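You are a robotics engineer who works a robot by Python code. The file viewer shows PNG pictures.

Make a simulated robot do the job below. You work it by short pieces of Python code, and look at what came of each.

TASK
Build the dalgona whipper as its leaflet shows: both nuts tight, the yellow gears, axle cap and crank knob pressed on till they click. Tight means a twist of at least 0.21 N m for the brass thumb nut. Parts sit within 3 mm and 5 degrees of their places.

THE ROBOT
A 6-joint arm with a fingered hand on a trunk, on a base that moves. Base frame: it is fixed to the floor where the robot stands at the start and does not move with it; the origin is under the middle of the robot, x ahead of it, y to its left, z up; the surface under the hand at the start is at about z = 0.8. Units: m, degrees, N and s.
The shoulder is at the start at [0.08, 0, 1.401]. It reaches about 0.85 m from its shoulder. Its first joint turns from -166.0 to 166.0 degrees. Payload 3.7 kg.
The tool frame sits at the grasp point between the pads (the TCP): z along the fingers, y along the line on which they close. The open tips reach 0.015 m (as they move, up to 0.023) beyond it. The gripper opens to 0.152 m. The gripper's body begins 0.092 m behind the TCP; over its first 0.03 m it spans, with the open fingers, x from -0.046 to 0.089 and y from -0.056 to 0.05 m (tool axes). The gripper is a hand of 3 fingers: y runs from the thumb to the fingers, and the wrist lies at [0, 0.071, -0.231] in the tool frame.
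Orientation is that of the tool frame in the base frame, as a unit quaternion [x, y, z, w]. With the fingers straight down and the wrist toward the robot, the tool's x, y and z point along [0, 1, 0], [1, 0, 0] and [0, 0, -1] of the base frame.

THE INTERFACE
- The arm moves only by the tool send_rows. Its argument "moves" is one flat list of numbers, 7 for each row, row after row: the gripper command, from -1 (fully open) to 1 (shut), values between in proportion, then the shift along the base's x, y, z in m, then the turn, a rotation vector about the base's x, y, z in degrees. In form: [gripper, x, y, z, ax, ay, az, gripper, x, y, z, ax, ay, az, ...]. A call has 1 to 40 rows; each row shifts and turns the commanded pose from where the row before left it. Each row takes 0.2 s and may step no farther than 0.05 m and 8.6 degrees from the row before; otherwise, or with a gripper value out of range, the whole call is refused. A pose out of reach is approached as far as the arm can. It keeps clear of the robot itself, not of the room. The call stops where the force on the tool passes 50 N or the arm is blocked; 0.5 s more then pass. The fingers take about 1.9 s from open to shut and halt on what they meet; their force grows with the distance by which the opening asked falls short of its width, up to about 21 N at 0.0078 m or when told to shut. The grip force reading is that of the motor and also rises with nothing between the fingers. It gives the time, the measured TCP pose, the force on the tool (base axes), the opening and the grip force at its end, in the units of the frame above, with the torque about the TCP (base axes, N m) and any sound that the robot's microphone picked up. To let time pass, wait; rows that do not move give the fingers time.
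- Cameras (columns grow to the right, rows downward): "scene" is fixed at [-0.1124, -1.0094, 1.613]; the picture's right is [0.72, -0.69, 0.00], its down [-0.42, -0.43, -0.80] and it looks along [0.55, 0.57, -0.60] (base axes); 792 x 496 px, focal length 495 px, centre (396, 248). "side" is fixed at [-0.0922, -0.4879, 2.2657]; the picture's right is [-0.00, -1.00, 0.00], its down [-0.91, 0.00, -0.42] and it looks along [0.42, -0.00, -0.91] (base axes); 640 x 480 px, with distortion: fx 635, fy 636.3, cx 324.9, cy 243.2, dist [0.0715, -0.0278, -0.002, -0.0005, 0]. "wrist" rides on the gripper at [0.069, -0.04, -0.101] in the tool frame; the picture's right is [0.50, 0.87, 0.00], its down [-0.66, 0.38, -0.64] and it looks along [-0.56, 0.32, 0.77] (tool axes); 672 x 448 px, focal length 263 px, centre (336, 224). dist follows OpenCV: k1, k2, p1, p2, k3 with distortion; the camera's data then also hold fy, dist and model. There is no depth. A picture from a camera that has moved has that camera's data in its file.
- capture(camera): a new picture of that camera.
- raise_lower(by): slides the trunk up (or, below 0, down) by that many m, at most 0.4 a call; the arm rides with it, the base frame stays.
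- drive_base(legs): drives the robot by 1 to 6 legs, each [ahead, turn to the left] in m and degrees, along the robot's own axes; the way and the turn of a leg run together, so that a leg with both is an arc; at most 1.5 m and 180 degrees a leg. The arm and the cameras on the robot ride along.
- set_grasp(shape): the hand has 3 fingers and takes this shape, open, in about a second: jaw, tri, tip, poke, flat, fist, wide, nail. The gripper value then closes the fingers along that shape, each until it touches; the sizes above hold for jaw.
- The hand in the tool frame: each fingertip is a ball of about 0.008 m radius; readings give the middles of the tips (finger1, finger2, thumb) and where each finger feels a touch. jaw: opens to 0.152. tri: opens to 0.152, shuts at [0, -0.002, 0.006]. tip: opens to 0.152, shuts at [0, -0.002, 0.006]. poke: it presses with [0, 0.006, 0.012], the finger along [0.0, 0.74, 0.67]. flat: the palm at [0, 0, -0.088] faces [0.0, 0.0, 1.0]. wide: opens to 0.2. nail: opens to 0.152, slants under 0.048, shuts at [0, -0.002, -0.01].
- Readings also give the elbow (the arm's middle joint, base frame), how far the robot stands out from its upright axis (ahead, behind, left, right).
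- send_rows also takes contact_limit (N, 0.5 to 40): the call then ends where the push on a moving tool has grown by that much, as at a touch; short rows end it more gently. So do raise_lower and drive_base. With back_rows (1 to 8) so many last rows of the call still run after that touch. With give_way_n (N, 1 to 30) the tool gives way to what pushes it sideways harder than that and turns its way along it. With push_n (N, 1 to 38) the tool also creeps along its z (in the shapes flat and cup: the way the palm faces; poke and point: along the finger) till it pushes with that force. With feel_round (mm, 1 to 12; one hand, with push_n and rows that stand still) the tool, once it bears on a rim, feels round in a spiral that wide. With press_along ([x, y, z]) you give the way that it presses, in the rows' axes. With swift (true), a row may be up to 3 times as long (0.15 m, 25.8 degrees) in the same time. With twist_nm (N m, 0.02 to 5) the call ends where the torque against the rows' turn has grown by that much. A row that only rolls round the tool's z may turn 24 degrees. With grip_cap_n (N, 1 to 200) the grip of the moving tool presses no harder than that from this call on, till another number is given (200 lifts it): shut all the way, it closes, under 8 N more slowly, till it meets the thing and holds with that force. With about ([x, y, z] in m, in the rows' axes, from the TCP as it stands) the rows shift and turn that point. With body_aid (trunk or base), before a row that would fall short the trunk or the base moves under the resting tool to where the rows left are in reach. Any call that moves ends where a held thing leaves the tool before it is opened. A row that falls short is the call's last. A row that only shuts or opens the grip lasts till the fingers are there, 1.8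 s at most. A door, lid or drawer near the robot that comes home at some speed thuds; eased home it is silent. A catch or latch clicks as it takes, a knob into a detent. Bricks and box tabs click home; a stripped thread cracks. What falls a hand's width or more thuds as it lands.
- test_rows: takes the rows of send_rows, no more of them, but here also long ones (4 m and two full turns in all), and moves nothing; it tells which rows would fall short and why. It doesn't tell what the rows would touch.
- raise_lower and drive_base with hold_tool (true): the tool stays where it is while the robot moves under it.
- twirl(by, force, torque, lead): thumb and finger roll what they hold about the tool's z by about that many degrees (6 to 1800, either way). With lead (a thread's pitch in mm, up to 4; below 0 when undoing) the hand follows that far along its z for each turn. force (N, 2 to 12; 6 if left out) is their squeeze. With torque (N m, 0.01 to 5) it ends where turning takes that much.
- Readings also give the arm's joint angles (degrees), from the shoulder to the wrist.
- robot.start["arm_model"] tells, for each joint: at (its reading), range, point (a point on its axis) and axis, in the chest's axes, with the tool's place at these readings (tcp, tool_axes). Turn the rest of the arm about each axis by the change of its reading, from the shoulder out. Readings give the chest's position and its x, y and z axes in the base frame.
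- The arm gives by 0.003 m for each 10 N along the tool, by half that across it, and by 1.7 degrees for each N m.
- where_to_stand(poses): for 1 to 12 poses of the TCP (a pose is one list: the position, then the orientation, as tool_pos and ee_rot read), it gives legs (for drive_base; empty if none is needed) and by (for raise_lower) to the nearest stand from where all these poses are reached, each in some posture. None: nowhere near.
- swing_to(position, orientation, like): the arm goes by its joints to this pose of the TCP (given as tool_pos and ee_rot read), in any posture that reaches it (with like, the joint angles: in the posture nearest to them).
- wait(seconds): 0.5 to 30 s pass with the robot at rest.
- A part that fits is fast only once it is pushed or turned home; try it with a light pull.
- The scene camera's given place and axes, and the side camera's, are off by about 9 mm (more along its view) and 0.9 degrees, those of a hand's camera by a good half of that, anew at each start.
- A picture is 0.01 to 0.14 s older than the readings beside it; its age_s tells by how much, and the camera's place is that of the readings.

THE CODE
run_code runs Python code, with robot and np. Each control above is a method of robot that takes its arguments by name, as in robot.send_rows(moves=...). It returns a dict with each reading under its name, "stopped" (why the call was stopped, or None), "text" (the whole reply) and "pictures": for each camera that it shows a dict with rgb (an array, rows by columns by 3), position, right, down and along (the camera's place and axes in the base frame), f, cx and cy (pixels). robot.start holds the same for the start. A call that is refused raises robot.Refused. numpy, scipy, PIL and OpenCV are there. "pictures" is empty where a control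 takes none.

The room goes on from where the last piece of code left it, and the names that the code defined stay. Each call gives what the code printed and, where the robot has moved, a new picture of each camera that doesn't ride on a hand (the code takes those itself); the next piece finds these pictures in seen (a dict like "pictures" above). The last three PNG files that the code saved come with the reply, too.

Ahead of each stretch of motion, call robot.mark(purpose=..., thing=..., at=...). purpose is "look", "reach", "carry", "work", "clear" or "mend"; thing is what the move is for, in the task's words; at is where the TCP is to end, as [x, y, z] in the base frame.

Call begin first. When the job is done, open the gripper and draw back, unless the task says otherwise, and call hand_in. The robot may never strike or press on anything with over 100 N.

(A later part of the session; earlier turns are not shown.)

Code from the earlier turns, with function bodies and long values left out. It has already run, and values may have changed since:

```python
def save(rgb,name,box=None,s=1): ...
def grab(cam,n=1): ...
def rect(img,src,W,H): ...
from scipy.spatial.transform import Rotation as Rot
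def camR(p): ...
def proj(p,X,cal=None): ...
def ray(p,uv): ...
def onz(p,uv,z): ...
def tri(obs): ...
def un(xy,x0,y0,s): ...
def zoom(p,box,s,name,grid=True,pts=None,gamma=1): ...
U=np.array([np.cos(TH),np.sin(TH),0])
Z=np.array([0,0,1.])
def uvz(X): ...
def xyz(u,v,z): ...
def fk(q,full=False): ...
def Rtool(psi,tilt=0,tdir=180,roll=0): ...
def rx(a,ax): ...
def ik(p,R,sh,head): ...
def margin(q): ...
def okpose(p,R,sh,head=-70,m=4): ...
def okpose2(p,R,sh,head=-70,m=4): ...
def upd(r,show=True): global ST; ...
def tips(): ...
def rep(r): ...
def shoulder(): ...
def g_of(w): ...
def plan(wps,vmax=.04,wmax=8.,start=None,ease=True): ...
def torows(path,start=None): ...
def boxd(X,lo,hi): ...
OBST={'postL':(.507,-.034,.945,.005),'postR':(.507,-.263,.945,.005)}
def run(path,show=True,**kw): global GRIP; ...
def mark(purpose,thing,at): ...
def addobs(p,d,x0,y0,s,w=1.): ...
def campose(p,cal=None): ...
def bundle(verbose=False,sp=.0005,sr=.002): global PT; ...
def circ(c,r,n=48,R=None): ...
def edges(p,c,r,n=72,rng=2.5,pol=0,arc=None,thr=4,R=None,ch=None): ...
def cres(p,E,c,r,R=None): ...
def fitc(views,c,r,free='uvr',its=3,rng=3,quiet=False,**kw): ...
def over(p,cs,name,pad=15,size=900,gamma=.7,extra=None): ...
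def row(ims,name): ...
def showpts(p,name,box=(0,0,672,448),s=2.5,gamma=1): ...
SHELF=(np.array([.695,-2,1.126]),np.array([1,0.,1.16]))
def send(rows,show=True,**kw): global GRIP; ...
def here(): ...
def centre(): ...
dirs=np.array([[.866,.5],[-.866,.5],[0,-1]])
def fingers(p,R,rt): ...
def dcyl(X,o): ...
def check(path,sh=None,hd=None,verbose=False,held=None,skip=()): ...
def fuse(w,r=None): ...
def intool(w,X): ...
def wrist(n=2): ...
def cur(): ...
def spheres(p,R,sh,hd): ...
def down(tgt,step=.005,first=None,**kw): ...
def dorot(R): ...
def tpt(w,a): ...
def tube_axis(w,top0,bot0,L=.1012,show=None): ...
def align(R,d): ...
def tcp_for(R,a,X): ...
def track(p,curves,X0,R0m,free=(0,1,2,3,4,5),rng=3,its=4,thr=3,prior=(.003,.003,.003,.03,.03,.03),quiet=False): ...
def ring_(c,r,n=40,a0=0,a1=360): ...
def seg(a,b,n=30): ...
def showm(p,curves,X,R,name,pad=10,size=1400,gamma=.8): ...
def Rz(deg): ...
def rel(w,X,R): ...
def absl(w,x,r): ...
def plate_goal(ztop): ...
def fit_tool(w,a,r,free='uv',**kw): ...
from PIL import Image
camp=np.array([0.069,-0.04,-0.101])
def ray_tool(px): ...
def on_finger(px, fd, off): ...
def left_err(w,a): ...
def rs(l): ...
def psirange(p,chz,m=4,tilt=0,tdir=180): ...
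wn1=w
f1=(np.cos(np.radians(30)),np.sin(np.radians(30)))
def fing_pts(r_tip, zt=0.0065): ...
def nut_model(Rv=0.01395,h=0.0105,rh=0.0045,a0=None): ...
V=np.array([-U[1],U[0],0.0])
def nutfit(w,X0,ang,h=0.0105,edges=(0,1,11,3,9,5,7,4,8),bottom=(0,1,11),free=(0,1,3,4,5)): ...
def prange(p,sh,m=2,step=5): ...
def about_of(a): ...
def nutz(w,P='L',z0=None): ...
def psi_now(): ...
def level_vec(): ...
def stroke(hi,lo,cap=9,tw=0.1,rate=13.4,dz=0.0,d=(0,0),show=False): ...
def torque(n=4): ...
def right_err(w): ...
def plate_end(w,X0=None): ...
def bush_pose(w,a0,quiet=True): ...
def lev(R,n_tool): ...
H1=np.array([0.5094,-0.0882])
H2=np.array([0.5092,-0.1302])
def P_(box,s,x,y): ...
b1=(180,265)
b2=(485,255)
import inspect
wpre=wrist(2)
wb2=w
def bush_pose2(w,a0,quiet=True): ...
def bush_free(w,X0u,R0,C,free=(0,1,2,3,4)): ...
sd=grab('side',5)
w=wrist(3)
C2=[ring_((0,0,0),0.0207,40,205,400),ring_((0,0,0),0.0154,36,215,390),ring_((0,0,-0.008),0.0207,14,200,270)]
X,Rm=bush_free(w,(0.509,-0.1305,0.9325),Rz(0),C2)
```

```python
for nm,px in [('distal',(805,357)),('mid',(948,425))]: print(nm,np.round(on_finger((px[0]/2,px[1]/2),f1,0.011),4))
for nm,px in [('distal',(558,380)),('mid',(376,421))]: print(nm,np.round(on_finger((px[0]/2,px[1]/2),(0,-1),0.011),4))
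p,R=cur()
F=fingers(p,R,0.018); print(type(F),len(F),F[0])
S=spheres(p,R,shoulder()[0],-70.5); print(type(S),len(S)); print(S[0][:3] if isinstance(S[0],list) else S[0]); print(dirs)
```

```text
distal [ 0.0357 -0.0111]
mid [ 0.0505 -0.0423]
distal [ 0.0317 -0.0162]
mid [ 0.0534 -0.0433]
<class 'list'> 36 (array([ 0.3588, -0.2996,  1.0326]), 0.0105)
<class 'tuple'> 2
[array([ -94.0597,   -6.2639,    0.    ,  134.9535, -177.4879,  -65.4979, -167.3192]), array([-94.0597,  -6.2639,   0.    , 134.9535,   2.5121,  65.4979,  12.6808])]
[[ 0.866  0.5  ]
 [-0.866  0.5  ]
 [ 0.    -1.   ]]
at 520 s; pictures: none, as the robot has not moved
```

```python
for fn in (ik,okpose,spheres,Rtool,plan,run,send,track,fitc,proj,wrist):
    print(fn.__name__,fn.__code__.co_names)
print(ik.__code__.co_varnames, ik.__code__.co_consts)
import dis; dis.dis(ik)
```

```text
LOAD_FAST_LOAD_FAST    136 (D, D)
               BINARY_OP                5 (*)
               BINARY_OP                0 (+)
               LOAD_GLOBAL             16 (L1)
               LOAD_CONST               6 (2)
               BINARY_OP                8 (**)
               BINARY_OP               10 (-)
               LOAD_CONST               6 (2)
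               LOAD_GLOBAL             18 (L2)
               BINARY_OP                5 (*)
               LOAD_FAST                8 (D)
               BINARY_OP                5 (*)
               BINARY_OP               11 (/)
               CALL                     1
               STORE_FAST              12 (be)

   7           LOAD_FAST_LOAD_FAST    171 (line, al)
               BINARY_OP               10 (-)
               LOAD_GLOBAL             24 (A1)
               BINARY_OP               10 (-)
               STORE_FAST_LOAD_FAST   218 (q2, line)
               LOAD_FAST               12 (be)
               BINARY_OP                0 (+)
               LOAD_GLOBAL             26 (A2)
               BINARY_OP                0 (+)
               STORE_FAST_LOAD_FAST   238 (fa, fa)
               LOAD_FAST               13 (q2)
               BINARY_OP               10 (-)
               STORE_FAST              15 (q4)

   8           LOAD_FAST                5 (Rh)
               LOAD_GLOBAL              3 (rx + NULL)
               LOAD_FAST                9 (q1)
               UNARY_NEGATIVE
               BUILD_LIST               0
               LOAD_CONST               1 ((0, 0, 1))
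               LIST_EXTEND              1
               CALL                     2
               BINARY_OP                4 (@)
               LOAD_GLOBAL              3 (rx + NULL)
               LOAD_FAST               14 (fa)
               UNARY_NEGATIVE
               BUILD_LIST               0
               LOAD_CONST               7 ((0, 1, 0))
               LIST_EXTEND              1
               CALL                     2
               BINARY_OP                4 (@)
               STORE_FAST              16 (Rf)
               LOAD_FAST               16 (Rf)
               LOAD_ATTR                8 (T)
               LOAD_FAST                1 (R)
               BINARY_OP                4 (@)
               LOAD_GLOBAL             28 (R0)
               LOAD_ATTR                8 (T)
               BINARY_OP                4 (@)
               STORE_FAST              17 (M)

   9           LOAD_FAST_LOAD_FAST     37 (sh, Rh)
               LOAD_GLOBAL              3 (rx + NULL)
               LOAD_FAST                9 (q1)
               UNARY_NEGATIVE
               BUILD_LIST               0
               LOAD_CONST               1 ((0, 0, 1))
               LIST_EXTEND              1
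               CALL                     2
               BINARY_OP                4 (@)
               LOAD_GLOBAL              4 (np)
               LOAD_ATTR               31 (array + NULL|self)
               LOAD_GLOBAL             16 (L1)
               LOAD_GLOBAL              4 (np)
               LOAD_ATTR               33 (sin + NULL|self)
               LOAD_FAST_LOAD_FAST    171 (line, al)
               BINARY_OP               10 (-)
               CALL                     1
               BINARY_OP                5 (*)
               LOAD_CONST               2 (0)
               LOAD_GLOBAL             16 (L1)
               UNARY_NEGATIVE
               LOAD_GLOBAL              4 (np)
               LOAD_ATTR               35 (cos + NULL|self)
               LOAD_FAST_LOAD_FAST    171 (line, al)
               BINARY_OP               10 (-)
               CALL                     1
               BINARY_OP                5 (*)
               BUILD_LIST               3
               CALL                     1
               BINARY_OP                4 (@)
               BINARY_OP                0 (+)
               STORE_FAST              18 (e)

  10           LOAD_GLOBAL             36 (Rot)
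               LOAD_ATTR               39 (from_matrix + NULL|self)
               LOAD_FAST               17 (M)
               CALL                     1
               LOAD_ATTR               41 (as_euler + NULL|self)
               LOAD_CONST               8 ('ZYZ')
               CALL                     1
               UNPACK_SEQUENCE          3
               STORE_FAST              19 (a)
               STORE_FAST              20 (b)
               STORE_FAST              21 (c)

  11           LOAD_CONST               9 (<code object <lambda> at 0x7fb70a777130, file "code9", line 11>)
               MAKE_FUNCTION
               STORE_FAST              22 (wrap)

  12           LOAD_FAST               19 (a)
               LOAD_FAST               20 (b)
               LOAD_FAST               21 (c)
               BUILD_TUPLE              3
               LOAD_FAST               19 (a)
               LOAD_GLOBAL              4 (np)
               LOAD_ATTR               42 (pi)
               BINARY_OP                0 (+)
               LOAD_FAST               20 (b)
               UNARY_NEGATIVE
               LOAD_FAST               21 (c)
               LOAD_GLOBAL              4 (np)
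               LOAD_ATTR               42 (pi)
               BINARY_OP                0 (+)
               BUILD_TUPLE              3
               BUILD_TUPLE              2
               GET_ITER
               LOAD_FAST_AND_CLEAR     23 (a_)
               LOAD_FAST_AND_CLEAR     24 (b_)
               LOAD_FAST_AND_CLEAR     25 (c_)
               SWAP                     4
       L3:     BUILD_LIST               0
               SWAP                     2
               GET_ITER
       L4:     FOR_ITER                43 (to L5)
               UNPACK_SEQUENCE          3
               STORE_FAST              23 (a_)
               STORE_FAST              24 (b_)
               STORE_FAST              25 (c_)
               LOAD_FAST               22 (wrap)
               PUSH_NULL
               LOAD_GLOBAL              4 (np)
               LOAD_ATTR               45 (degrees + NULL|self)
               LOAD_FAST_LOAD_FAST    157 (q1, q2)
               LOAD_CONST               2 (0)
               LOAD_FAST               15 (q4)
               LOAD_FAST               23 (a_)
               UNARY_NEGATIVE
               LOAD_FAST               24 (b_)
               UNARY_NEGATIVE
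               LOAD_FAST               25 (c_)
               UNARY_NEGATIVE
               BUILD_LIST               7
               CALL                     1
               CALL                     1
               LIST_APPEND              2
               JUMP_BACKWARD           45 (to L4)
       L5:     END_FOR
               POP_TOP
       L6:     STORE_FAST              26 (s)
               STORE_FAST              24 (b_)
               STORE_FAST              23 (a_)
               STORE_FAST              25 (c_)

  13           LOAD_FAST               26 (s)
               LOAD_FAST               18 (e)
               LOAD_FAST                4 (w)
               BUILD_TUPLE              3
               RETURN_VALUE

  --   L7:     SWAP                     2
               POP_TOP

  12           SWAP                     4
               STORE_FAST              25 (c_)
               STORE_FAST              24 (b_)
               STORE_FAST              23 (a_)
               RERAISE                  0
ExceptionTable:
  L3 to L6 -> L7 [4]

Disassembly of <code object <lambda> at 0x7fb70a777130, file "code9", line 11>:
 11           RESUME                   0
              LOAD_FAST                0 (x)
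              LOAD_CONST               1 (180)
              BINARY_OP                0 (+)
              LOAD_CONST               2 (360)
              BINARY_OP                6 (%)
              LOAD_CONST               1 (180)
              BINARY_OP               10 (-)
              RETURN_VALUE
at 520 s; pictures: none, as the robot has not moved
```

```python
R0=np.eye(3)
s_=ik(xyz(0.5094,-0.0343,0.942),Rtool(172),np.array([0.1161,-0.328,1.3959]),-70.5)[0][0]
N_=Rot.from_euler('ZYZ',-s_[4:7],degrees=True).as_matrix()
M_=Rot.from_euler('ZYZ',[32.5362,96.0358,134.8818],degrees=True).as_matrix()
R0=M_.T@N_; print(np.round(R0,4))
print(okpose(*cur(),shoulder()[0],-70.5))
import types
def gl(code):
    out=set(i.argval for i in dis.get_instructions(code) if i.opname=='LOAD_GLOBAL')
    for k in code.co_consts:
        if isinstance(k,types.CodeType): out|=gl(k)
    return out
keep=set()
for n_,o_ in list(globals().items()):
    if isinstance(o_,types.FunctionType) and o_.__code__.co_filename.startswith('code'): keep|=gl(o_.__code__)
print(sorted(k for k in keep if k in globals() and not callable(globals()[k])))
SAFE={k:globals()[k] for k in ('U','V','Z','R0','L1','L2','A1','A2','dirs','RNG') if k in globals()}
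S_=spheres(*cur(),shoulder()[0],-70.5); print(len(S_[1]),[(np.round(uvz(a),3),b) for a,b in S_[1]])
```

```text
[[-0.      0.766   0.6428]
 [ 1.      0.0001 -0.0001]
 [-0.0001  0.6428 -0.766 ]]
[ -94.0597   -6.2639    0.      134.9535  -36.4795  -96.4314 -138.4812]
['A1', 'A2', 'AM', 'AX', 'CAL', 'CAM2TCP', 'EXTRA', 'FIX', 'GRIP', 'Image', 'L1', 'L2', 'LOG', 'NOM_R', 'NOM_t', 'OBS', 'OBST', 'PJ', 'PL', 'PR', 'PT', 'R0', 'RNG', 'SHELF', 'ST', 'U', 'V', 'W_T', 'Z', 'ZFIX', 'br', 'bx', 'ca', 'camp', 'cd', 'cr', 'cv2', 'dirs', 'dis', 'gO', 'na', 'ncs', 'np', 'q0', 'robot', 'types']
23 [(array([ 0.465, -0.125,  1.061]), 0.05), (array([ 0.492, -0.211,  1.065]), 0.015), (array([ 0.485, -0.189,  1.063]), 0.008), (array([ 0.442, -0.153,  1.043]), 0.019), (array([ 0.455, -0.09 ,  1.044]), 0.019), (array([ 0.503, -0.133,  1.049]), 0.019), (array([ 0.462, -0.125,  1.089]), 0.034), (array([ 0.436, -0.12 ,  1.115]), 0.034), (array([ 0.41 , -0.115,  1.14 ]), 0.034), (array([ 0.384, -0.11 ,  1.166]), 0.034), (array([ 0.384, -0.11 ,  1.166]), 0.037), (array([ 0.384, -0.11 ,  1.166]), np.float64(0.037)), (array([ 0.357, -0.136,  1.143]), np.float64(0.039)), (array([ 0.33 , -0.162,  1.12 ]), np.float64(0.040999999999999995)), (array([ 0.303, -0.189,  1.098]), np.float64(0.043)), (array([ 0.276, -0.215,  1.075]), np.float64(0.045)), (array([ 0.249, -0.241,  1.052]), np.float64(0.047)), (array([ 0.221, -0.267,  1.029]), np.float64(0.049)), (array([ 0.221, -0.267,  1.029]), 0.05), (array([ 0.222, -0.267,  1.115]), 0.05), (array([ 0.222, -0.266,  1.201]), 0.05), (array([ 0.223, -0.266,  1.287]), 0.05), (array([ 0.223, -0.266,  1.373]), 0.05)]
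at 520 s; pictures: none, as the robot has not moved
```

```python
R0=np.array([[0,0.76604,0.64279],[1,0,0],[0,0.64279,-0.76604]])
def fingers(p,R,rt):
    rm=np.interp(rt,[0.008,0.018,0.029,0.035,0.054,0.084],[0.047,0.052,0.059,0.063,0.069,0.070])
    out=[]
    ch=[(0.037,-0.095,0.015),(rm,-0.044,0.0135),(min(rt+0.0155,max(rm+0.004,rt)),-0.014,0.011),(rt,0.006,0.009)]
    for dd in dirs:
        for i in range(3):
            for f in np.linspace(0,1,5 if i<2 else 4)[(0 if i==0 else 1):]:
                a=np.array(ch[i])*(1-f)+np.array(ch[i+1])*f
                out.append((p+R@np.array([dd[0]*a[0],dd[1]*a[0],a[1]]),a[2]))
    return out
def Rhz(hd,pitch,roll=0):
    h=np.cos(np.radians(hd))*U+np.sin(np.radians(hd))*V
    z=np.cos(np.radians(pitch))*h-np.sin(np.radians(pitch))*Z
    y=-np.cos(np.radians(pitch))*Z-np.sin(np.radians(pitch))*h
    x=np.cross(y,z)
    return np.array([x,y,z]).T@Rot.from_euler('z',roll,degrees=True).as_matrix()
def clear(p,R,rt,sh,skip=()):
    q=okpose(p,R,sh,-70.5,0)
    if q is None: return None
    sp=spheres(p,R,sh,-70.5)[1]+fingers(p,R,rt)
    X=np.array([uvz(a) for a,b in sp]); rr=np.array([b for a,b in sp])
    o={'shelf':(boxd(X,*SHELF)-rr).min(),'tray':(boxd(X,np.array([0.41,-2,0.7]),np.array([1,0.03,0.817]))-rr).min()}
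    for k,v in OBST.items():
        if k in skip: continue
        o[k]=((boxd(X,np.array(v[0]),np.array(v[1])) if len(v)==2 else dcyl(X,v))-rr).min()
    return q,o
def fmt(c,th=0.012):
    if c is None: return 'unreach'
    return str(np.round(c[0]).astype(int))+' '+str({k:round(float(v),3) for k,v in c[1].items() if v<th})
OBST['rack']=((0.780,-0.46,0.8),(0.843,-0.340,0.911))
W1=np.array([0.810,-0.3726]); W2=np.array([0.8091,-0.4305])
pa=np.array([0,0.0055,0.006])
shs=shoulder()[0].copy()
for chz in (1.373,1.30):
  shs[2]=chz
  for Wn,Wp in (('1',W1),('2',W2)):
    for pitch in (15,22):
      for hd in (-10,10):
        Rr=Rhz(hd,pitch)
        for z in (0.9275,1.03):
            print(chz,Wn,pitch,hd,z,fmt(clear(xyz(Wp[0],Wp[1],z)-Rr@pa,Rr,0.017,shs,skip=('stub'+Wn,)),0.02))
```

```text
1.373 1 15 -10 0.9275 unreach
1.373 1 15 -10 1.03 unreach
1.373 1 15 10 0.9275 [-27  20   0  45 144 -59  36] {'rack': -0.002, 'disc1': -0.004, 'disc2': 0.0, 'stub2': 0.016}
1.373 1 15 10 1.03 [-27  13   0  80 127 -39  61] {'shelf': 0.0}
1.373 1 22 -10 0.9275 unreach
1.373 1 22 -10 1.03 unreach
1.373 1 22 10 0.9275 [-27  17   0  58 134 -47  47] {'rack': 0.003, 'disc1': -0.003, 'disc2': 0.002, 'stub2': 0.016}
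1.373 1 22 10 1.03 [-27  13   0  86 108 -33  80] {'shelf': -0.012}
1.373 2 15 -10 0.9275 unreach
1.373 2 15 -10 1.03 [-30  11   0  83 157 -23  25] {'shelf': 0.001}
1.373 2 15 10 0.9275 [-19  29   0  29 140 -69  37] {'rack': 0.0, 'disc1': 0.012, 'disc2': -0.004}
1.373 2 15 10 1.03 [-19  18   0  73 125 -46  65] {'shelf': 0.0}
1.373 2 22 -10 0.9275 [-30  15   0  61 163 -33  17] {'rack': 0.003, 'disc1': 0.003, 'disc2': -0.003, 'stub1': 0.017}
1.373 2 22 -10 1.03 [-30  12   0  89 131 -12  52] {'shelf': -0.012}
1.373 2 22 10 0.9275 [-19  23   0  48 130 -55  50] {'rack': 0.003, 'disc1': 0.013, 'disc2': -0.003}
1.373 2 22 10 1.03 [-19  18   0  79 109 -41  80] {'shelf': -0.012}
1.3 1 15 -10 0.9275 unreach
1.3 1 15 -10 1.03 unreach
1.3 1 15 10 0.9275 [-27  14   0  72 133 -43  53] {'rack': -0.002, 'disc1': -0.004, 'disc2': 0.0, 'stub2': 0.016}
1.3 1 15 10 1.03 [-27  14   0  95 108 -32  85] {'shelf': 0.0}
1.3 1 22 -10 0.9275 unreach
1.3 1 22 -10 1.03 unreach
1.3 1 22 10 0.9275 [-27  14   0  80 117 -36  69] {'rack': 0.003, 'disc1': -0.003, 'disc2': 0.002, 'stub2': 0.016}
1.3 1 22 10 1.03 [-27  16   0  99  84 -32 108] {'shelf': -0.012}
1.3 2 15 -10 0.9275 [-30  12   0  75 162 -29  20] {'rack': -0.002, 'disc1': 0.001, 'disc2': -0.004, 'stub1': 0.017}
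1.3 2 15 -10 1.03 [-30  12   0  97 124 -10  60] {'shelf': 0.001}
1.3 2 15 10 0.9275 [-19  19   0  64 130 -51  57] {'rack': 0.0, 'disc1': 0.012, 'disc2': -0.004}
1.3 2 15 10 1.03 [-19  18   0  88 109 -39  86] {'shelf': 0.0}
1.3 2 22 -10 0.9275 [-30  12   0  82 147 -17  35] {'rack': 0.003, 'disc1': 0.003, 'disc2': -0.003, 'stub1': 0.017}
1.3 2 22 -10 1.03 [-30  14   0 102  51 -12 132] {'shelf': -0.012}
1.3 2 22 10 0.9275 [-19  18   0  72 116 -44  71] {'rack': 0.003, 'disc1': 0.013, 'disc2': -0.003}
1.3 2 22 10 1.03 [-19  20   0  93  91 -39 104] {'shelf': -0.012}
at 520 s; pictures: none, as the robot has not moved
```

```python
def zon(p,px,axis):
    cam=uvz(np.array(p['position'])); X=uvz(onz(p,px,cam[2]-0.05)) ; d=X-cam
    if np.dot(np.array(axis)-cam[:2],d[:2])<0: d=-d
    s=((np.array(axis)-cam[:2])@d[:2])/(d[:2]@d[:2]); Y=cam+s*d
    return np.round(Y,4)
zoom(wb2,(40,150,190,280),7,'z1.png',grid=False,gamma=0.7)
zoom(wb2,(0,330,100,448),8,'z2.png',grid=False,gamma=0.5)
sc=grab('scene',6); zoom(sc,(505,262,560,315),18,'z3.png',grid=False,gamma=0.6)
print('w2 bottom',zon(wb2,(322/2,350/2),W2),zon(wn1,P_(b1,6,298,262),W2))
print('w1 bottom',zon(wn1,P_(b1,6,515,432),W1))
for nm,px,ax_ in (('stub1 top',(382,183),W1),('disc1 top',(380,228),W1),('stub2 top',(552,350),W2),('disc2 top',(545,405),W2)): print(nm,zon(sc,P_(b2,10,*px),ax_))
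```

```text
w2 bottom [ 0.809  -0.4257  0.8088] [ 0.8057 -0.4261  0.8107]
w1 bottom [ 0.8082 -0.3709  0.8115]
stub1 top [ 0.8537 -0.4193  0.8996]
disc1 top [ 0.8554 -0.4215  0.8865]
stub2 top [ 0.8516 -0.4814  0.903 ]
disc2 top [ 0.8531 -0.4837  0.8872]
at 520 s; pictures: z1.png, z2.png, z3.png
```

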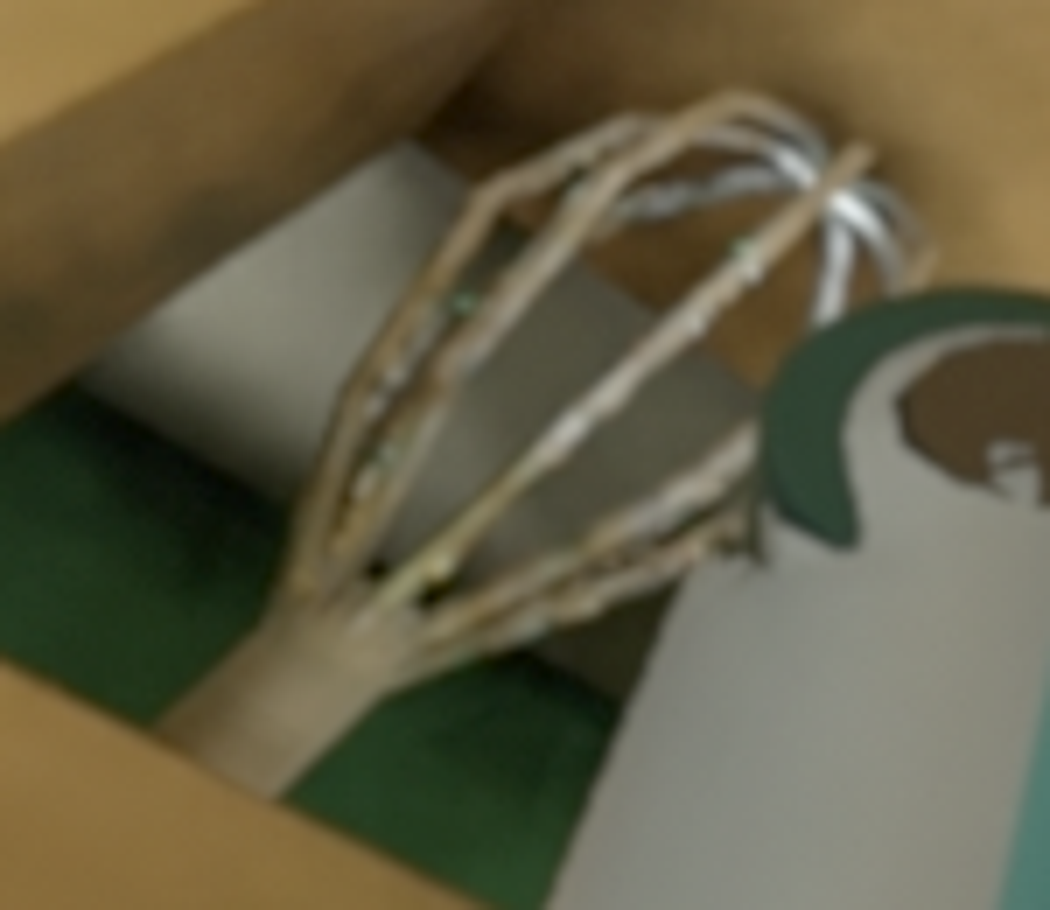

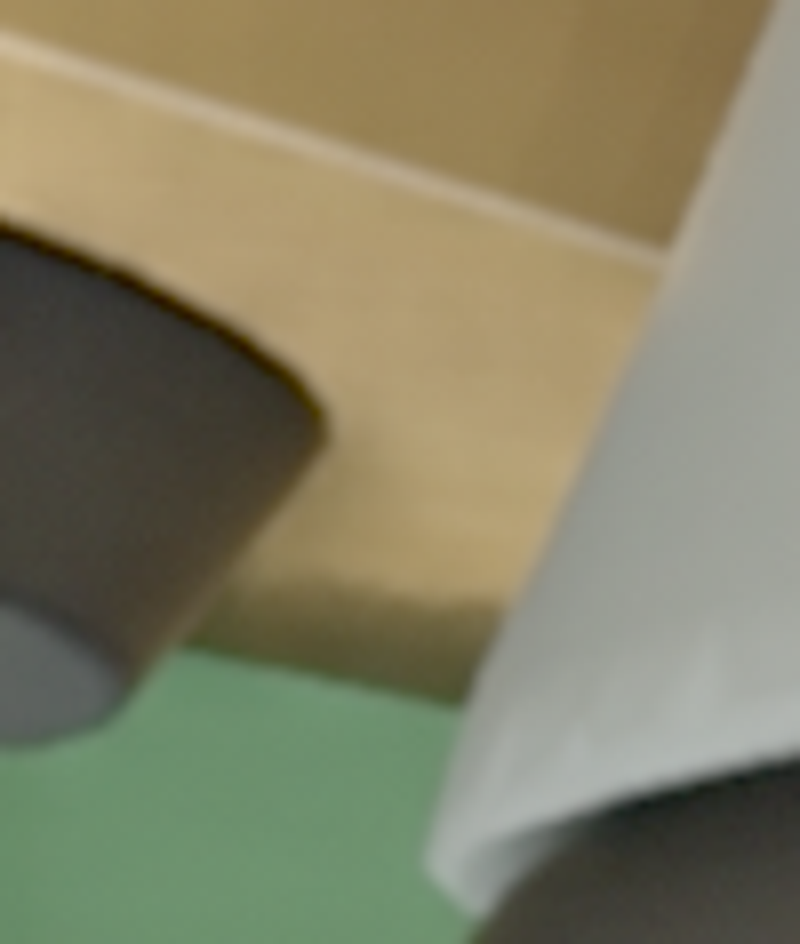

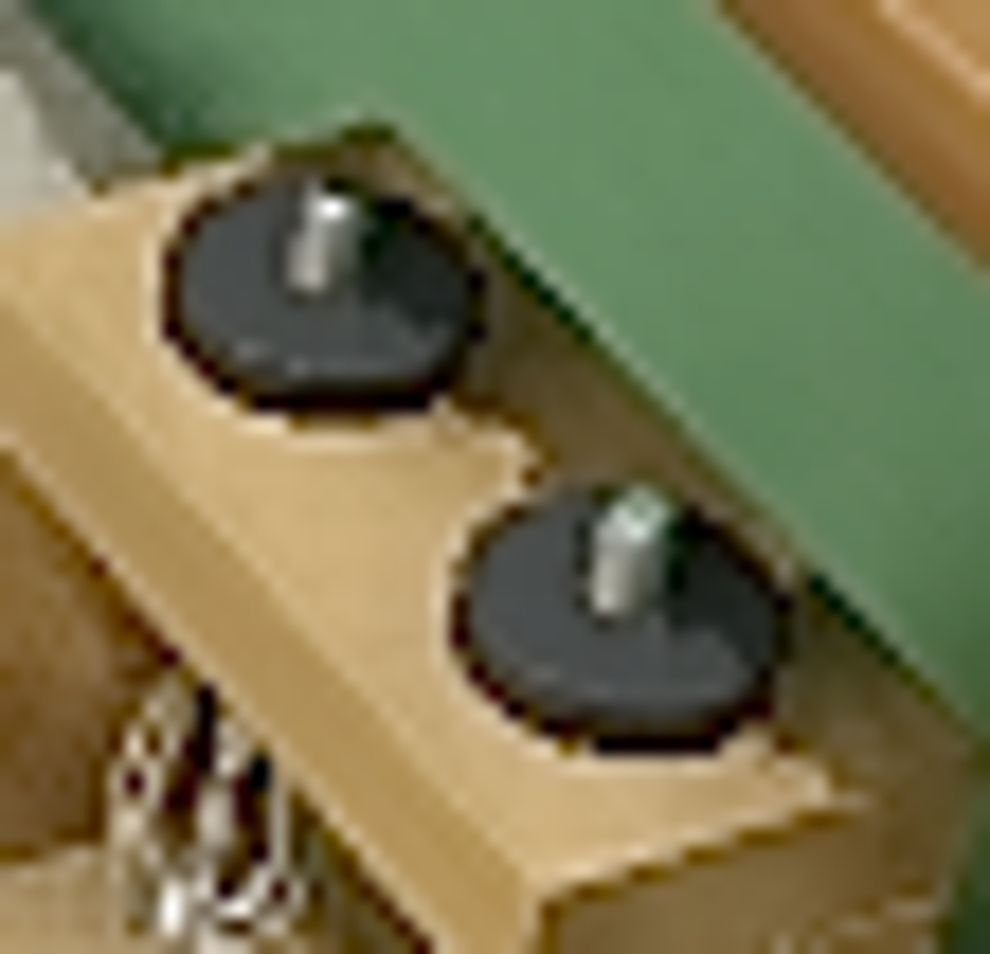

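```python
def zon(p,px,axis):
    a_=uvz(onz(p,px,0.90)); d_=uvz(onz(p,px,0.80))-a_
    s=((np.array(axis)-a_[:2])@d_[:2])/(d_[:2]@d_[:2]); return np.round(a_+s*d_,4)
bz=(505,262)
for nm,px,ax_ in (('stub1 top',(333,207),W1),('disc1 top',(322,282),W1),('stub2 top',(640,512),W2),('disc2 top',(620,603),W2)): print(nm,zon(sc,P_(bz,18,*px),ax_))
b0=P_((40,150),7,835,190); print('w2 cross',zon(wb2,b0,W2), 'neck',zon(wb2,P_((40,150),7,350,635),W2))
print(uvz(tri([(wb2,P_((40,150),7,350,635)),(wn1,P_(b1,6,160,655))])), uvz(tri([(wb2,b0),(wn1,P_(b1,6,298,275))])))
print('disc2 top (wrist)',zon(wb2,P_((0,330),8,0,680),W2))
# shelf underside from the scene picture
zoom(sc,(560,250,660,350),9,'z3.png',grid=False,gamma=0.6)
for px in [(560,262),(600,312),(640,362)]:
    print([np.round(uvz(onz(sc,px,z)),3) for z in (1.128,1.15)])
```

```text
stub1 top [ 0.81   -0.3726  0.9322]
disc1 top [ 0.8103 -0.3729  0.9207]
stub2 top [ 0.8097 -0.4311  0.9331]
disc2 top [ 0.8098 -0.4312  0.9192]
w2 cross [ 0.8091 -0.429   0.8105] neck [ 0.8091 -0.4298  0.863 ]
[ 0.8044 -0.4297  0.8662] [ 0.8051 -0.4288  0.8141]
disc2 top (wrist) [ 0.8076 -0.415   0.9191]
[array([ 0.716, -0.552,  1.128]), array([ 0.695, -0.572,  1.15 ])]
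[array([ 0.696, -0.661,  1.128]), array([ 0.676, -0.676,  1.15 ])]
[array([ 0.681, -0.749,  1.128]), array([ 0.661, -0.76 ,  1.15 ])]
at 520 s; pictures: z3.png
```

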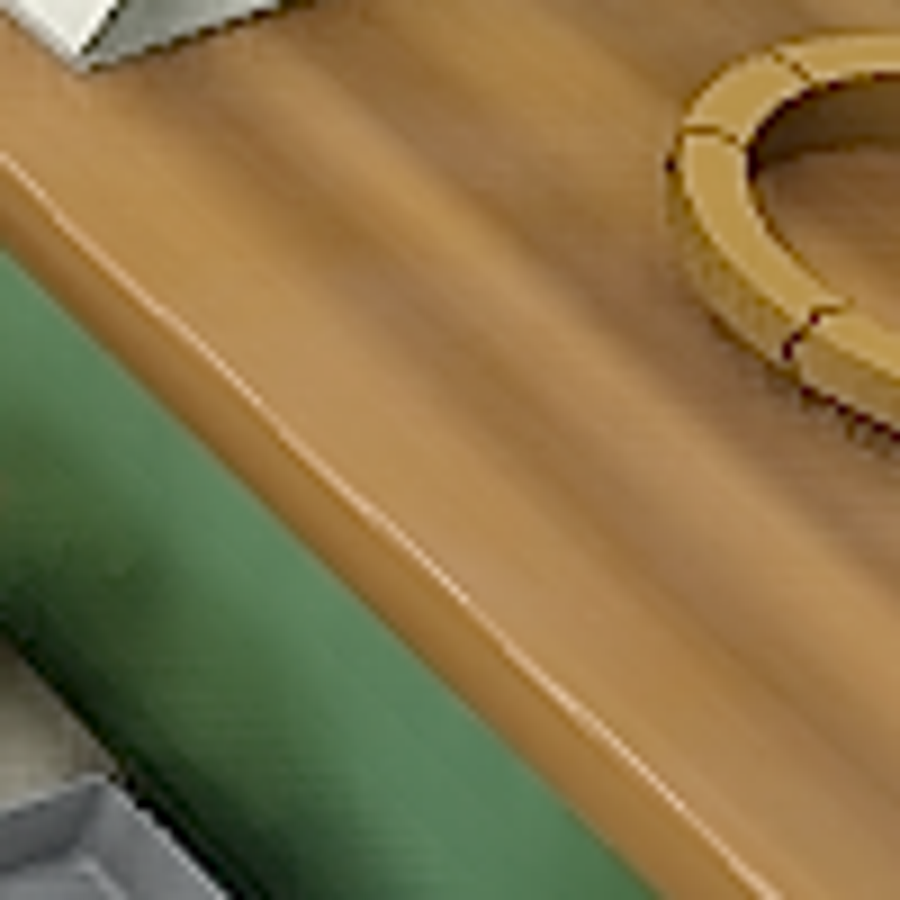

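```python
for nm,s1,s2 in (('lower',[(559.5,276.7),(632.8,348.9)],[(354.5,199.0),(434.5,227.7)]),('upper',[(559.5,266.4),(646.2,349.3)],[(354.5,195.9),(434.5,224.5)])):
    for z in (1.12,1.13,1.14,1.15,1.16):
        print(nm,z,[np.round(uvz(onz(sc,px,z))[:2],4) for px in s1],[np.round(uvz(onz(sd,px,z))[:2],4) for px in s2])
shs[2]=1.373
pa=np.array([0,0.0055,0.006])
for roll in (0,120,-120):
  for pitch in (14,18,22):
    Rr=Rhz(10,pitch,roll); pa_=Rot.from_euler('z',-roll,degrees=True).as_matrix()@pa
    p_=xyz(W1[0],W1[1],1.032)-Rr@pa_
    sp=spheres(p_,Rr,shs,-70.5)[1]+fingers(p_,Rr,0.0115)
    dd=[boxd(uvz(a)[None],*SHELF)[0]-b for a,b in sp]; o=np.argsort(dd)[:3]
    print(roll,pitch,okpose(p_,Rr,shs,-70.5,0),[(int(i),round(dd[i],4)) for i in o],'cam',np.round(uvz(p_+Rr@camp),3))
```

```text
lower 1.12 [array([ 0.7004, -0.5728]), array([ 0.6954, -0.725 ])] [array([ 0.7028, -0.3161]), array([ 0.6964, -0.489 ])]
lower 1.13 [array([ 0.6913, -0.5813]), array([ 0.6864, -0.7304])] [array([ 0.6974, -0.3176]), array([ 0.6911, -0.489 ])]
lower 1.14 [array([ 0.6821, -0.5898]), array([ 0.6773, -0.7357])] [array([ 0.6921, -0.3192]), array([ 0.6858, -0.489 ])]
lower 1.15 [array([ 0.673 , -0.5982]), array([ 0.6683, -0.7411])] [array([ 0.6867, -0.3207]), array([ 0.6805, -0.489 ])]
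lower 1.16 [array([ 0.6638, -0.6067]), array([ 0.6592, -0.7465])] [array([ 0.6814, -0.3222]), array([ 0.6752, -0.489 ])]
upper 1.12 [array([ 0.716 , -0.5532]), array([ 0.7105, -0.7325])] [array([ 0.7096, -0.3137]), array([ 0.7033, -0.4869])]
upper 1.13 [array([ 0.7065, -0.5621]), array([ 0.7011, -0.7377])] [array([ 0.7042, -0.3152]), array([ 0.6979, -0.4869])]
upper 1.14 [array([ 0.697, -0.571]), array([ 0.6918, -0.7429])] [array([ 0.6988, -0.3168]), array([ 0.6926, -0.487 ])]
upper 1.15 [array([ 0.6876, -0.5799]), array([ 0.6824, -0.7482])] [array([ 0.6934, -0.3183]), array([ 0.6872, -0.487 ])]
upper 1.16 [array([ 0.6781, -0.5887]), array([ 0.6731, -0.7534])] [array([ 0.688 , -0.3199]), array([ 0.6819, -0.487 ])]
0 14 [-26.5631  13.4027   0.      79.195  129.201  -39.7238  59.4638] [(1, np.float64(0.0002)), (5, np.float64(0.0076)), (0, np.float64(0.0087))] cam [ 0.731 -0.457  1.102]
0 18 [-26.5777  13.259    0.      83.1237 119.2719 -35.8351  69.2258] [(1, np.float64(-0.0072)), (0, np.float64(0.0005)), (5, np.float64(0.0012))] cam [ 0.736 -0.456  1.108]
0 22 [-26.6921  13.4893   0.      86.5009 107.6776 -33.2397  80.6182] [(1, np.float64(-0.0142)), (0, np.float64(-0.0076)), (5, np.float64(-0.0049))] cam [ 0.741 -0.455  1.114]
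120 14 [-36.7382  14.1605   0.     100.709  -17.2478 -56.968  -57.5136] [(4, np.float64(0.0076)), (0, np.float64(0.0087)), (35, np.float64(0.0133))] cam [ 0.69  -0.394  0.986]
120 18 [-37.1765  16.0246   0.     101.384  -17.6031 -62.8143 -59.9925] [(0, np.float64(0.0005)), (4, np.float64(0.0012)), (35, np.float64(0.0074))] cam [ 0.687 -0.394  0.994]
120 22 [-37.6583  18.0919   0.     101.5747 -18.2192 -68.3821 -62.3261] [(0, np.float64(-0.0076)), (4, np.float64(-0.0049)), (35, np.float64(0.0018))] cam [ 0.685 -0.395  1.003]
-120 14 [-21.6697  24.6145   0.      84.2926  58.1528 -89.6453   7.7242] [(1, np.float64(0.0001)), (3, np.float64(0.0076)), (0, np.float64(0.0087))] cam [ 0.707 -0.321  1.102]
-120 18 [-22.2606  26.177    0.      85.0035  55.7281 -92.8482  12.1118] [(1, np.float64(-0.0084)), (0, np.float64(0.0005)), (3, np.float64(0.0012))] cam [ 0.712 -0.32   1.108]
-120 22 [-22.9166  27.9465   0.      85.2026  53.5417 -96.0799  16.14  ] [(1, np.float64(-0.0154)), (0, np.float64(-0.0076)), (3, np.float64(-0.0049))] cam [ 0.717 -0.319  1.114]
at 520 s; pictures: none, as the robot has not moved
```

```python
SHELF=(np.array([0.686,-2,1.132]),np.array([1.0,0,1.16]))
OBST['axle']=(0.5088,-0.1932,0.9625,0.004)
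def trunkclear(p,R,sh):
    sp=spheres(p,R,sh,-70.5)[1][:16]+fingers(p,R,0.0115)
    c0=np.array([0.0888,-0.2521])
    return min(np.linalg.norm(a[:2]-c0)-b for a,b in sp)
for roll in (120,-120,0):
  pa_=Rot.from_euler('z',-roll,degrees=True).as_matrix()@pa
  for chz in (1.373,1.47):
    shs[2]=chz
    for Hn,Hp in (('H1',H1),('H2',H2)):
      for hd in (0,15,30,45,60,75):
        Rr=Rhz(hd,18,roll)
        cs_=[clear(xyz(Hp[0],Hp[1],z)-Rr@pa_,Rr,0.013,shs,skip=('bush1','bush2')) for z in (0.9505,1.06)]
        if cs_[0] is not None and cs_[1] is not None: print(roll,chz,Hn,hd,fmt(cs_[0]),fmt(cs_[1]),'trunk',round(trunkclear(xyz(Hp[0],Hp[1],0.95)-Rr@pa_,Rr,shs),3))
```

```text
120 1.373 H1 75 [ -46  -21    0  123   37  -57 -124] {'plate': -0.003, 'axle': -0.009} [ -46  -15    0  144   31  -80 -107] {} trunk 0.033
120 1.373 H2 15 [-115  -25    0  125  -58  -97    3] {'plate': 0.011} [-115  -18    0  146  -64 -111  -21] {} trunk 0.03
120 1.373 H2 75 [ -33  -20    0  122   45  -66 -134] {'plate': -0.003, 'axle': 0.007, 'nutR': 0.009} [ -33  -13    0  143   41  -86 -116] {} trunk 0.039
120 1.47 H1 15 [-120  -16    0   98  -57  -91   22] {'plate': 0.011} [-120  -17    0  123  -59 -104    1] {} trunk 0.026
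120 1.47 H1 30 [-110  -24    0  104  -59  -69   10] {'plate': 0.009} [-110  -26    0  129  -54  -82  -10] {} trunk 0.033
120 1.47 H1 45 [-87 -28   0 106 -51 -37 -14] {'plate': 0.009} [-87 -31   0 132 -35 -54 -36] {} trunk 0.037
120 1.47 H1 60 [-61 -26   0 105  17 -23 -99] {'plate': 0.009, 'axle': -0.001} [-61 -29   0 130   9 -45 -89] {} trunk 0.024
120 1.47 H1 75 [ -46  -20    0  101   50  -42 -142] {'plate': -0.003, 'axle': -0.009} [ -46  -21    0  126   36  -60 -122] {} trunk 0.037
120 1.47 H2 15 [-115  -22    0  103  -57  -86   20] {'plate': 0.011} [-115  -24    0  128  -58  -99    1] {} trunk 0.03
120 1.47 H2 30 [-99 -30   0 107 -59 -58   7] {'plate': 0.009, 'axle': 0.004} [-99 -33   0 132 -51 -71 -14] {} trunk 0.039
120 1.47 H2 45 [-67 -31   0 107 -31 -22 -42] {'plate': 0.009, 'axle': -0.011} [-67 -35   0 133 -17 -43 -59] {} trunk 0.03
120 1.47 H2 60 [ -42  -27    0  105   45  -32 -134] {'plate': 0.009, 'axle': -0.006} [ -42  -29    0  130   29  -51 -113] {} trunk 0.012
120 1.47 H2 75 [ -33  -18    0  100   55  -53 -153] {'plate': -0.003, 'axle': 0.007, 'nutR': 0.009} [ -33  -20    0  125   45  -68 -132] {} trunk 0.044
-120 1.373 H1 45 [-45 -20   0 122  58 -98  -2] {'plate': 0.009} [ -45  -13    0  143   64 -111   23] {} trunk 0.038
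-120 1.47 H1 0 [-108  -25    0  104  -31  -27  116] {'plate': 0.012} [-108  -27    0  130  -18  -48  100] {} trunk 0.034
-120 1.47 H1 15 [-83 -29   0 106  43 -30  27] {'plate': 0.011} [-83 -31   0 132  26 -48  47] {} trunk 0.036
-120 1.47 H1 30 [-58 -26   0 105  59 -62  -7] {'plate': 0.009} [-58 -28   0 130  51 -75  14] {} trunk 0.023
-120 1.47 H1 45 [-45 -18   0 100  57 -87 -19] {'plate': 0.009} [ -45  -20    0  125   58 -100    1] {} trunk 0.043
-120 1.47 H2 0 [-95 -30   0 107  -9 -20  89] {'plate': 0.012} [-95 -34   0 132  -5 -42  84] {} trunk 0.04
-120 1.47 H2 15 [-62 -31   0 107  57 -44   3] {'plate': 0.011} [-62 -35   0 133  43 -59  25] {} trunk 0.029
-120 1.47 H2 30 [-40 -26   0 105  59 -77 -16] {'plate': 0.009, 'axle': 0.004} [-40 -28   0 130  56 -90   3] {} trunk 0.014
-120 1.47 H2 45 [-32 -17   0  99  55 -98 -26] {'plate': 0.009, 'axle': -0.011} [ -32  -18    0  124   60 -110   -5] {} trunk 0.051
0 1.373 H1 0 [-127  -18    0   99 -114  -82  -77] {'plate': 0.012} [-127  -19    0  124 -109  -73  -99] {} trunk 0.022
0 1.373 H1 15 [-117  -27    0  104 -124  -61  -61] {'plate': 0.011} [-117  -30    0  130 -110  -51  -85] {} trunk 0.031
0 1.373 H1 45 [-52 -29   0 105 130 -55  54] {'plate': 0.009} [-52 -32   0 131 113 -43  79] {} trunk 0.017
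0 1.373 H1 60 [-38 -20   0 100 115 -77  74] {'plate': 0.009, 'axle': -0.001} [-38 -22   0 126 109 -69  97] {} trunk 0.034
0 1.373 H1 75 [-35 -10   0  92 112 -93  83] {'plate': 0.009, 'axle': -0.009} [-35 -11   0 117 111 -84 105] {} trunk 0.089
0 1.373 H2 0 [-123  -24    0  103 -115  -79  -73] {'plate': 0.012} [-123  -27    0  128 -109  -70  -95] {} trunk 0.028
0 1.373 H2 15 [-106  -33    0  107 -133  -55  -50] {'plate': 0.011} [-106  -37    0  133 -116  -42  -74] {} trunk 0.037
0 1.373 H2 30 [-60 -35   0 107 152 -44  28] {'plate': 0.009, 'axle': 0.004} [-60 -39   0 134 134 -26  51] {} trunk 0.026
0 1.373 H2 45 [-31 -28   0 105 119 -72  67] {'plate': 0.009, 'axle': -0.011} [-31 -31   0 130 110 -62  89] {} trunk 0.002
0 1.373 H2 60 [-25 -18   0  99 112 -89  80] {'plate': 0.009, 'axle': -0.006} [-25 -20   0 124 110 -80 102] {} trunk 0.046
0 1.373 H2 75 [ -25   -8    0   90  111 -102   87] {'plate': 0.009, 'axle': 0.007, 'nutR': 0.011} [-25  -9   0 115 114 -92 109] {} trunk 0.106
0 1.47 H1 0 [-127  -10    0   68 -115  -91  -56] {'plate': 0.012} [-127  -18    0  102 -114  -80  -79] {} trunk 0.019
0 1.47 H1 15 [-117  -18    0   75 -131  -74  -43] {'plate': 0.011} [-117  -28    0  108 -123  -60  -63] {} trunk 0.029
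0 1.47 H1 45 [-52 -20   0  76 138 -69  37] {'plate': 0.009} [-52 -29   0 108 128 -54  56] {} trunk 0.025
0 1.47 H1 60 [-38 -12   0  70 118 -87  54] {'plate': 0.009, 'axle': -0.001} [-38 -21   0 104 115 -76  76] {} trunk 0.061
0 1.47 H1 75 [ -35   -2    0   60  109 -101   60] {'plate': 0.009, 'axle': -0.009} [-35 -10   0  96 112 -92  86] {} trunk 0.121
0 1.47 H2 0 [-123  -16    0   73 -117  -89  -54] {'plate': 0.012} [-123  -25    0  106 -115  -78  -75] {} trunk 0.024
0 1.47 H2 15 [-106  -24    0   78 -140  -69  -34] {'plate': 0.011} [-106  -34    0  110 -131  -53  -52] {} trunk 0.036
0 1.47 H2 30 [-60 -25   0  78 159 -62  18] {'plate': 0.009, 'axle': 0.004} [-60 -35   0 111 151 -42  30] {} trunk 0.024
0 1.47 H2 45 [-31 -19   0  75 123 -82  49] {'plate': 0.009, 'axle': -0.011} [-31 -28   0 108 118 -70  69] {} trunk 0.024
0 1.47 H2 60 [-25 -10   0  69 111 -97  59] {'plate': 0.009, 'axle': -0.006} [-25 -19   0 102 112 -88  82] {} trunk 0.076
0 1.47 H2 75 [ -25    1    0   57  105 -109   63] {'plate': 0.009, 'axle': 0.007, 'nutR': 0.011} [ -25   -8    0   93  112 -101   89] {} trunk 0.139
at 520 s; pictures: none, as the robot has not moved
```

```python
def pose7(p,R): return [float(x) for x in p]+[float(x) for x in Rot.from_matrix(R).as_quat()]
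def wpose(P,z,hd,pitch=18,roll=120):
    Rr=Rhz(hd,pitch,roll); pa_=Rot.from_euler('z',-roll,degrees=True).as_matrix()@pa
    return xyz(P[0],P[1],z)-Rr@pa_,Rr
for nm,P,zs,hds in (('W1',W1,(0.929,1.033),(0,)),('W2',W2,(0.929,1.033),(0,)),('H1',H1,(0.95,1.06),(15,30,45,55)),('H2',H2,(0.95,1.06),(15,25,75))):
    for hd in hds:
        r=robot.where_to_stand(poses=[pose7(*wpose(P,z,hd)) for z in zs]); print(nm,hd,r['text'][:200].replace('\n',' | '))
```

```text
W1 0 legs: [] | by: -0.1
W2 0 legs: [] | by: -0.1
H1 15 legs: [] | by: 0.0
H1 30 legs: [] | by: 0.1
H1 45 legs: [] | by: 0.1
H1 55 legs: [] | by: 0.1
H2 15 legs: [] | by: 0.0
H2 25 legs: [] | by: 0.1
H2 75 legs: [] | by: 0.0
at 520 s; pictures: scene, side
```

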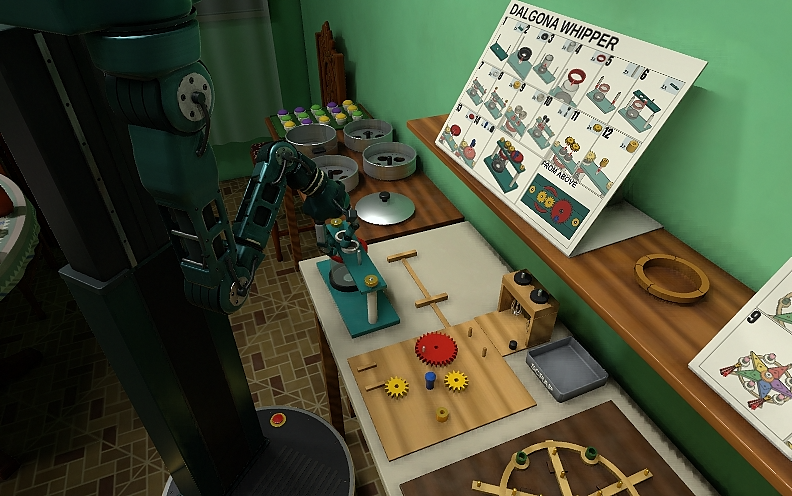

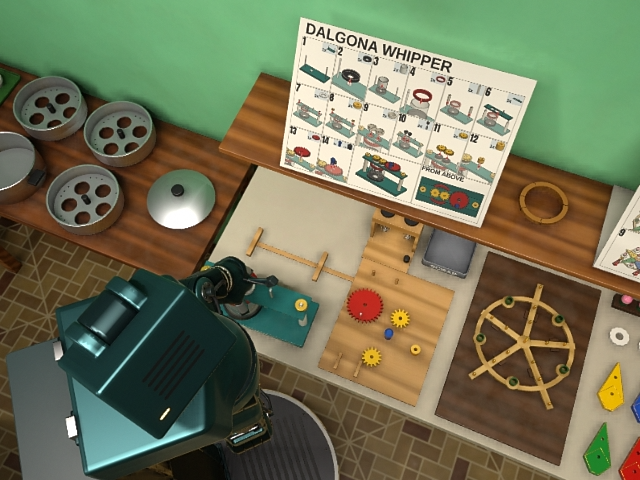

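```python
def moves_of(path,start=None):
    p,R=cur() if start is None else start; mv=[]
    for P_n,R_n,g_n in path:
        rv=np.degrees(Rot.from_matrix(R_n@R.T).as_rotvec())
        mv+=[float(g_n if g_n is not None else 0)]+[float(x) for x in P_n-p]+[float(x) for x in rv]; p,R=P_n,R_n
    return mv
def wp(P,z,hd,g,pitch=18,roll=120):
    p,R=wpose(P,z,hd,pitch,roll); return (tuple(uvz(p)),R,g)
g=g_of(0.024)
p0=here()
wps=[((p0[0]+0.002,p0[1],0.975),None,g),((0.53,-0.22,1.005),Rtool(140),g),((0.60,-0.35,1.0),Rhz(25,70,95),g),wp((0.68,-0.375),0.98,10,g,40,115),wp((0.75,-0.378),0.95,3,g,20,120),wp((0.775,-0.3745),0.936,3,g)]
path=plan(wps)
for chz in (1.373,1.42,1.47):
    shs[2]=chz; print(chz,end=' '); check(path,sh=shs,hd=-70.5)
for chz in (1.373,1.42,1.47):
    shs[2]=chz
    for nm,P,zs,hds in (('W1',W1,(0.929,1.033),(0,10)),('W2',W2,(0.929,1.033),(0,10)),('H1',H1,(0.95,1.06),(10,15,20,25,30)),('H2',H2,(0.95,1.06),(10,15,20,25))):
        for hd in hds:
            cs_=[clear(*wpose(P,z,hd),0.0115,shs,skip=('bush1','bush2')) for z in zs]
            print(chz,nm,hd,fmt(cs_[0],0.008),fmt(cs_[1],0.008))
```

```text
1.373 rows 19 min shelf,table,obst,margin [ 0.058  0.049  0.012 -0.772] {'rack': 0.012, 'disc1': 0.016, 'bush2': 0.018} max dq [ 9.  5.  0. 10.  5. 10. 13.] end q [-40.   7.   0.  92. -31. -50. -41.]
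1.42 rows 19 min shelf,table,obst,margin [0.058 0.049 0.012 8.475] {'rack': 0.012, 'disc1': 0.016, 'bush2': 0.018} max dq [ 9.  4.  0. 11.  7. 10. 14.] end q [-40.   8.   0.  82. -37. -42. -33.]
1.47 rows 19 min shelf,table,obst,margin [ 0.058  0.049  0.012 18.166] {'rack': 0.012, 'disc1': 0.016, 'bush2': 0.018} max dq [ 9.  4.  0. 13. 10. 10. 18.] end q [-40.  10.   0.  67. -48. -33. -19.]
1.373 W1 0 [-43  13   0  82 -38 -51 -32] {'rack': 0.005, 'disc1': 0.0, 'stub1': -0.003} [-43  16   0 101 -31 -69 -46] {'shelf': 0.005}
1.373 W1 10 [-37  13   0  83 -23 -43 -51] {'rack': 0.004, 'disc1': 0.0, 'disc2': 0.005, 'stub1': -0.003} [-37  16   0 102 -18 -63 -60] {'shelf': 0.005}
1.373 W2 0 [-34  15   0  80 -31 -45 -41] {'rack': 0.005, 'disc2': 0.0, 'stub2': -0.003} [-34  18   0  99 -24 -64 -53] {'shelf': 0.005}
1.373 W2 10 [-29  16   0  78 -14 -39 -62] {'rack': 0.005, 'disc2': 0.0, 'stub2': -0.003} [-29  19   0  98 -10 -60 -68] {'shelf': 0.005}
1.373 H1 10 [-122  -14    0  118  -60 -108    7] {} unreach
1.373 H1 15 [-120  -18    0  121  -59 -103    4] {} unreach
1.373 H1 20 [-118  -21    0  123  -58  -96    1] {} [-118  -14    0  143  -63 -110  -23] {}
1.373 H1 25 [-115  -24    0  125  -56  -89   -3] {} [-115  -17    0  146  -59 -104  -26] {}
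1.373 H1 30 [-110  -26    0  126  -54  -80   -7] {} unreach
1.373 H2 10 [-117  -21    0  123  -59 -104    6] {} unreach
1.373 H2 15 [-115  -25    0  125  -58  -97    3] {} [-115  -18    0  146  -64 -111  -21] {}
1.373 H2 20 [-111  -28    0  127  -56  -89    0] {} unreach
1.373 H2 25 [-106  -30    0  128  -55  -80   -5] {} unreach
1.42 W1 0 [-43  15   0  71 -45 -43 -22] {'rack': 0.005, 'disc1': 0.0, 'stub1': -0.003} [-43  14   0  94 -33 -61 -40] {'shelf': 0.005}
1.42 W1 10 [-37  14   0  71 -30 -33 -43] {'rack': 0.004, 'disc1': 0.0, 'disc2': 0.005, 'stub1': -0.003} [-37  14   0  94 -19 -54 -56] {'shelf': 0.005}
1.42 W2 0 [-34  17   0  68 -39 -36 -31] {'rack': 0.005, 'disc2': 0.0, 'stub2': -0.003} [-34  16   0  91 -26 -56 -48] {'shelf': 0.005}
1.42 W2 10 [-29  18   0  66 -19 -28 -56] {'rack': 0.005, 'disc2': 0.0, 'stub2': -0.003} [-29  17   0  90 -11 -51 -66] {'shelf': 0.005}
1.42 H1 10 [-122  -15    0  108  -57 -103   16] {} unreach
1.42 H1 15 [-120  -18    0  110  -57  -97   13] {} [-120  -15    0  133  -62 -110   -9] {}
1.42 H1 20 [-118  -21    0  113  -57  -91    9] {} [-118  -18    0  135  -60 -104  -12] {}
1.42 H1 25 [-115  -23    0  114  -57  -83    6] {} [-115  -22    0  137  -57  -97  -15] {}
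1.42 H1 30 [-110  -26    0  116  -56  -74    1] {} [-110  -24    0  139  -53  -89  -19] {}
1.42 H2 10 [-117  -21    0  113  -57  -98   15] {} [-117  -19    0  136  -63 -111   -8] {}
1.42 H2 15 [-115  -24    0  115  -57  -92   12] {} [-115  -22    0  138  -60 -105  -10] {}
1.42 H2 20 [-111  -27    0  116  -57  -84    8] {} [-111  -26    0  140  -57  -97  -13] {}
1.42 H2 25 [-106  -30    0  118  -56  -74    4] {} [-106  -29    0  141  -53  -89  -17] {}
1.47 W1 0 [-43  18   0  53 -58 -34  -5] {'rack': 0.005, 'disc1': 0.0, 'stub1': -0.003} [-43  13   0  84 -37 -52 -33] {'shelf': 0.005}
1.47 W1 10 [-37  18   0  54 -45 -22 -25] {'rack': 0.004, 'disc1': 0.0, 'disc2': 0.005, 'stub1': -0.003} [-37  13   0  84 -23 -44 -51] {'shelf': 0.005}
1.47 W2 0 [-34  21   0  49 -56 -27 -11] {'rack': 0.005, 'disc2': 0.0, 'stub2': -0.003} [-34  15   0  81 -31 -47 -42] {'shelf': 0.005}
1.47 W2 10 [-29  22   0  47 -35 -15 -39] {'rack': 0.005, 'disc2': 0.0, 'stub2': -0.003} [-29  16   0  80 -14 -40 -63] {'shelf': 0.005}
1.47 H1 10 [-122  -13    0   96  -55  -97   25] {} [-122  -14    0  121  -60 -110    4] {}
1.47 H1 15 [-120  -16    0   98  -57  -91   22] {} [-120  -17    0  123  -59 -104    1] {}
1.47 H1 20 [-118  -19    0  100  -58  -85   18] {} [-118  -21    0  126  -58  -98   -2] {}
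1.47 H1 25 [-115  -22    0  102  -58  -77   15] {} [-115  -24    0  127  -56  -90   -5] {}
1.47 H1 30 [-110  -24    0  104  -59  -69   10] {} [-110  -26    0  129  -54  -82  -10] {}
1.47 H2 10 [-117  -20    0  101  -56  -93   24] {} [-117  -21    0  126  -59 -105    3] {}
1.47 H2 15 [-115  -22    0  103  -57  -86   20] {} [-115  -24    0  128  -58  -99    1] {}
1.47 H2 20 [-111  -25    0  104  -58  -78   17] {} [-111  -27    0  130  -56  -91   -3] {}
1.47 H2 25 [-106  -28    0  105  -59  -69   13] {} [-106  -30    0  131  -54  -82   -7] {}
at 520 s; pictures: none, as the robot has not moved
```

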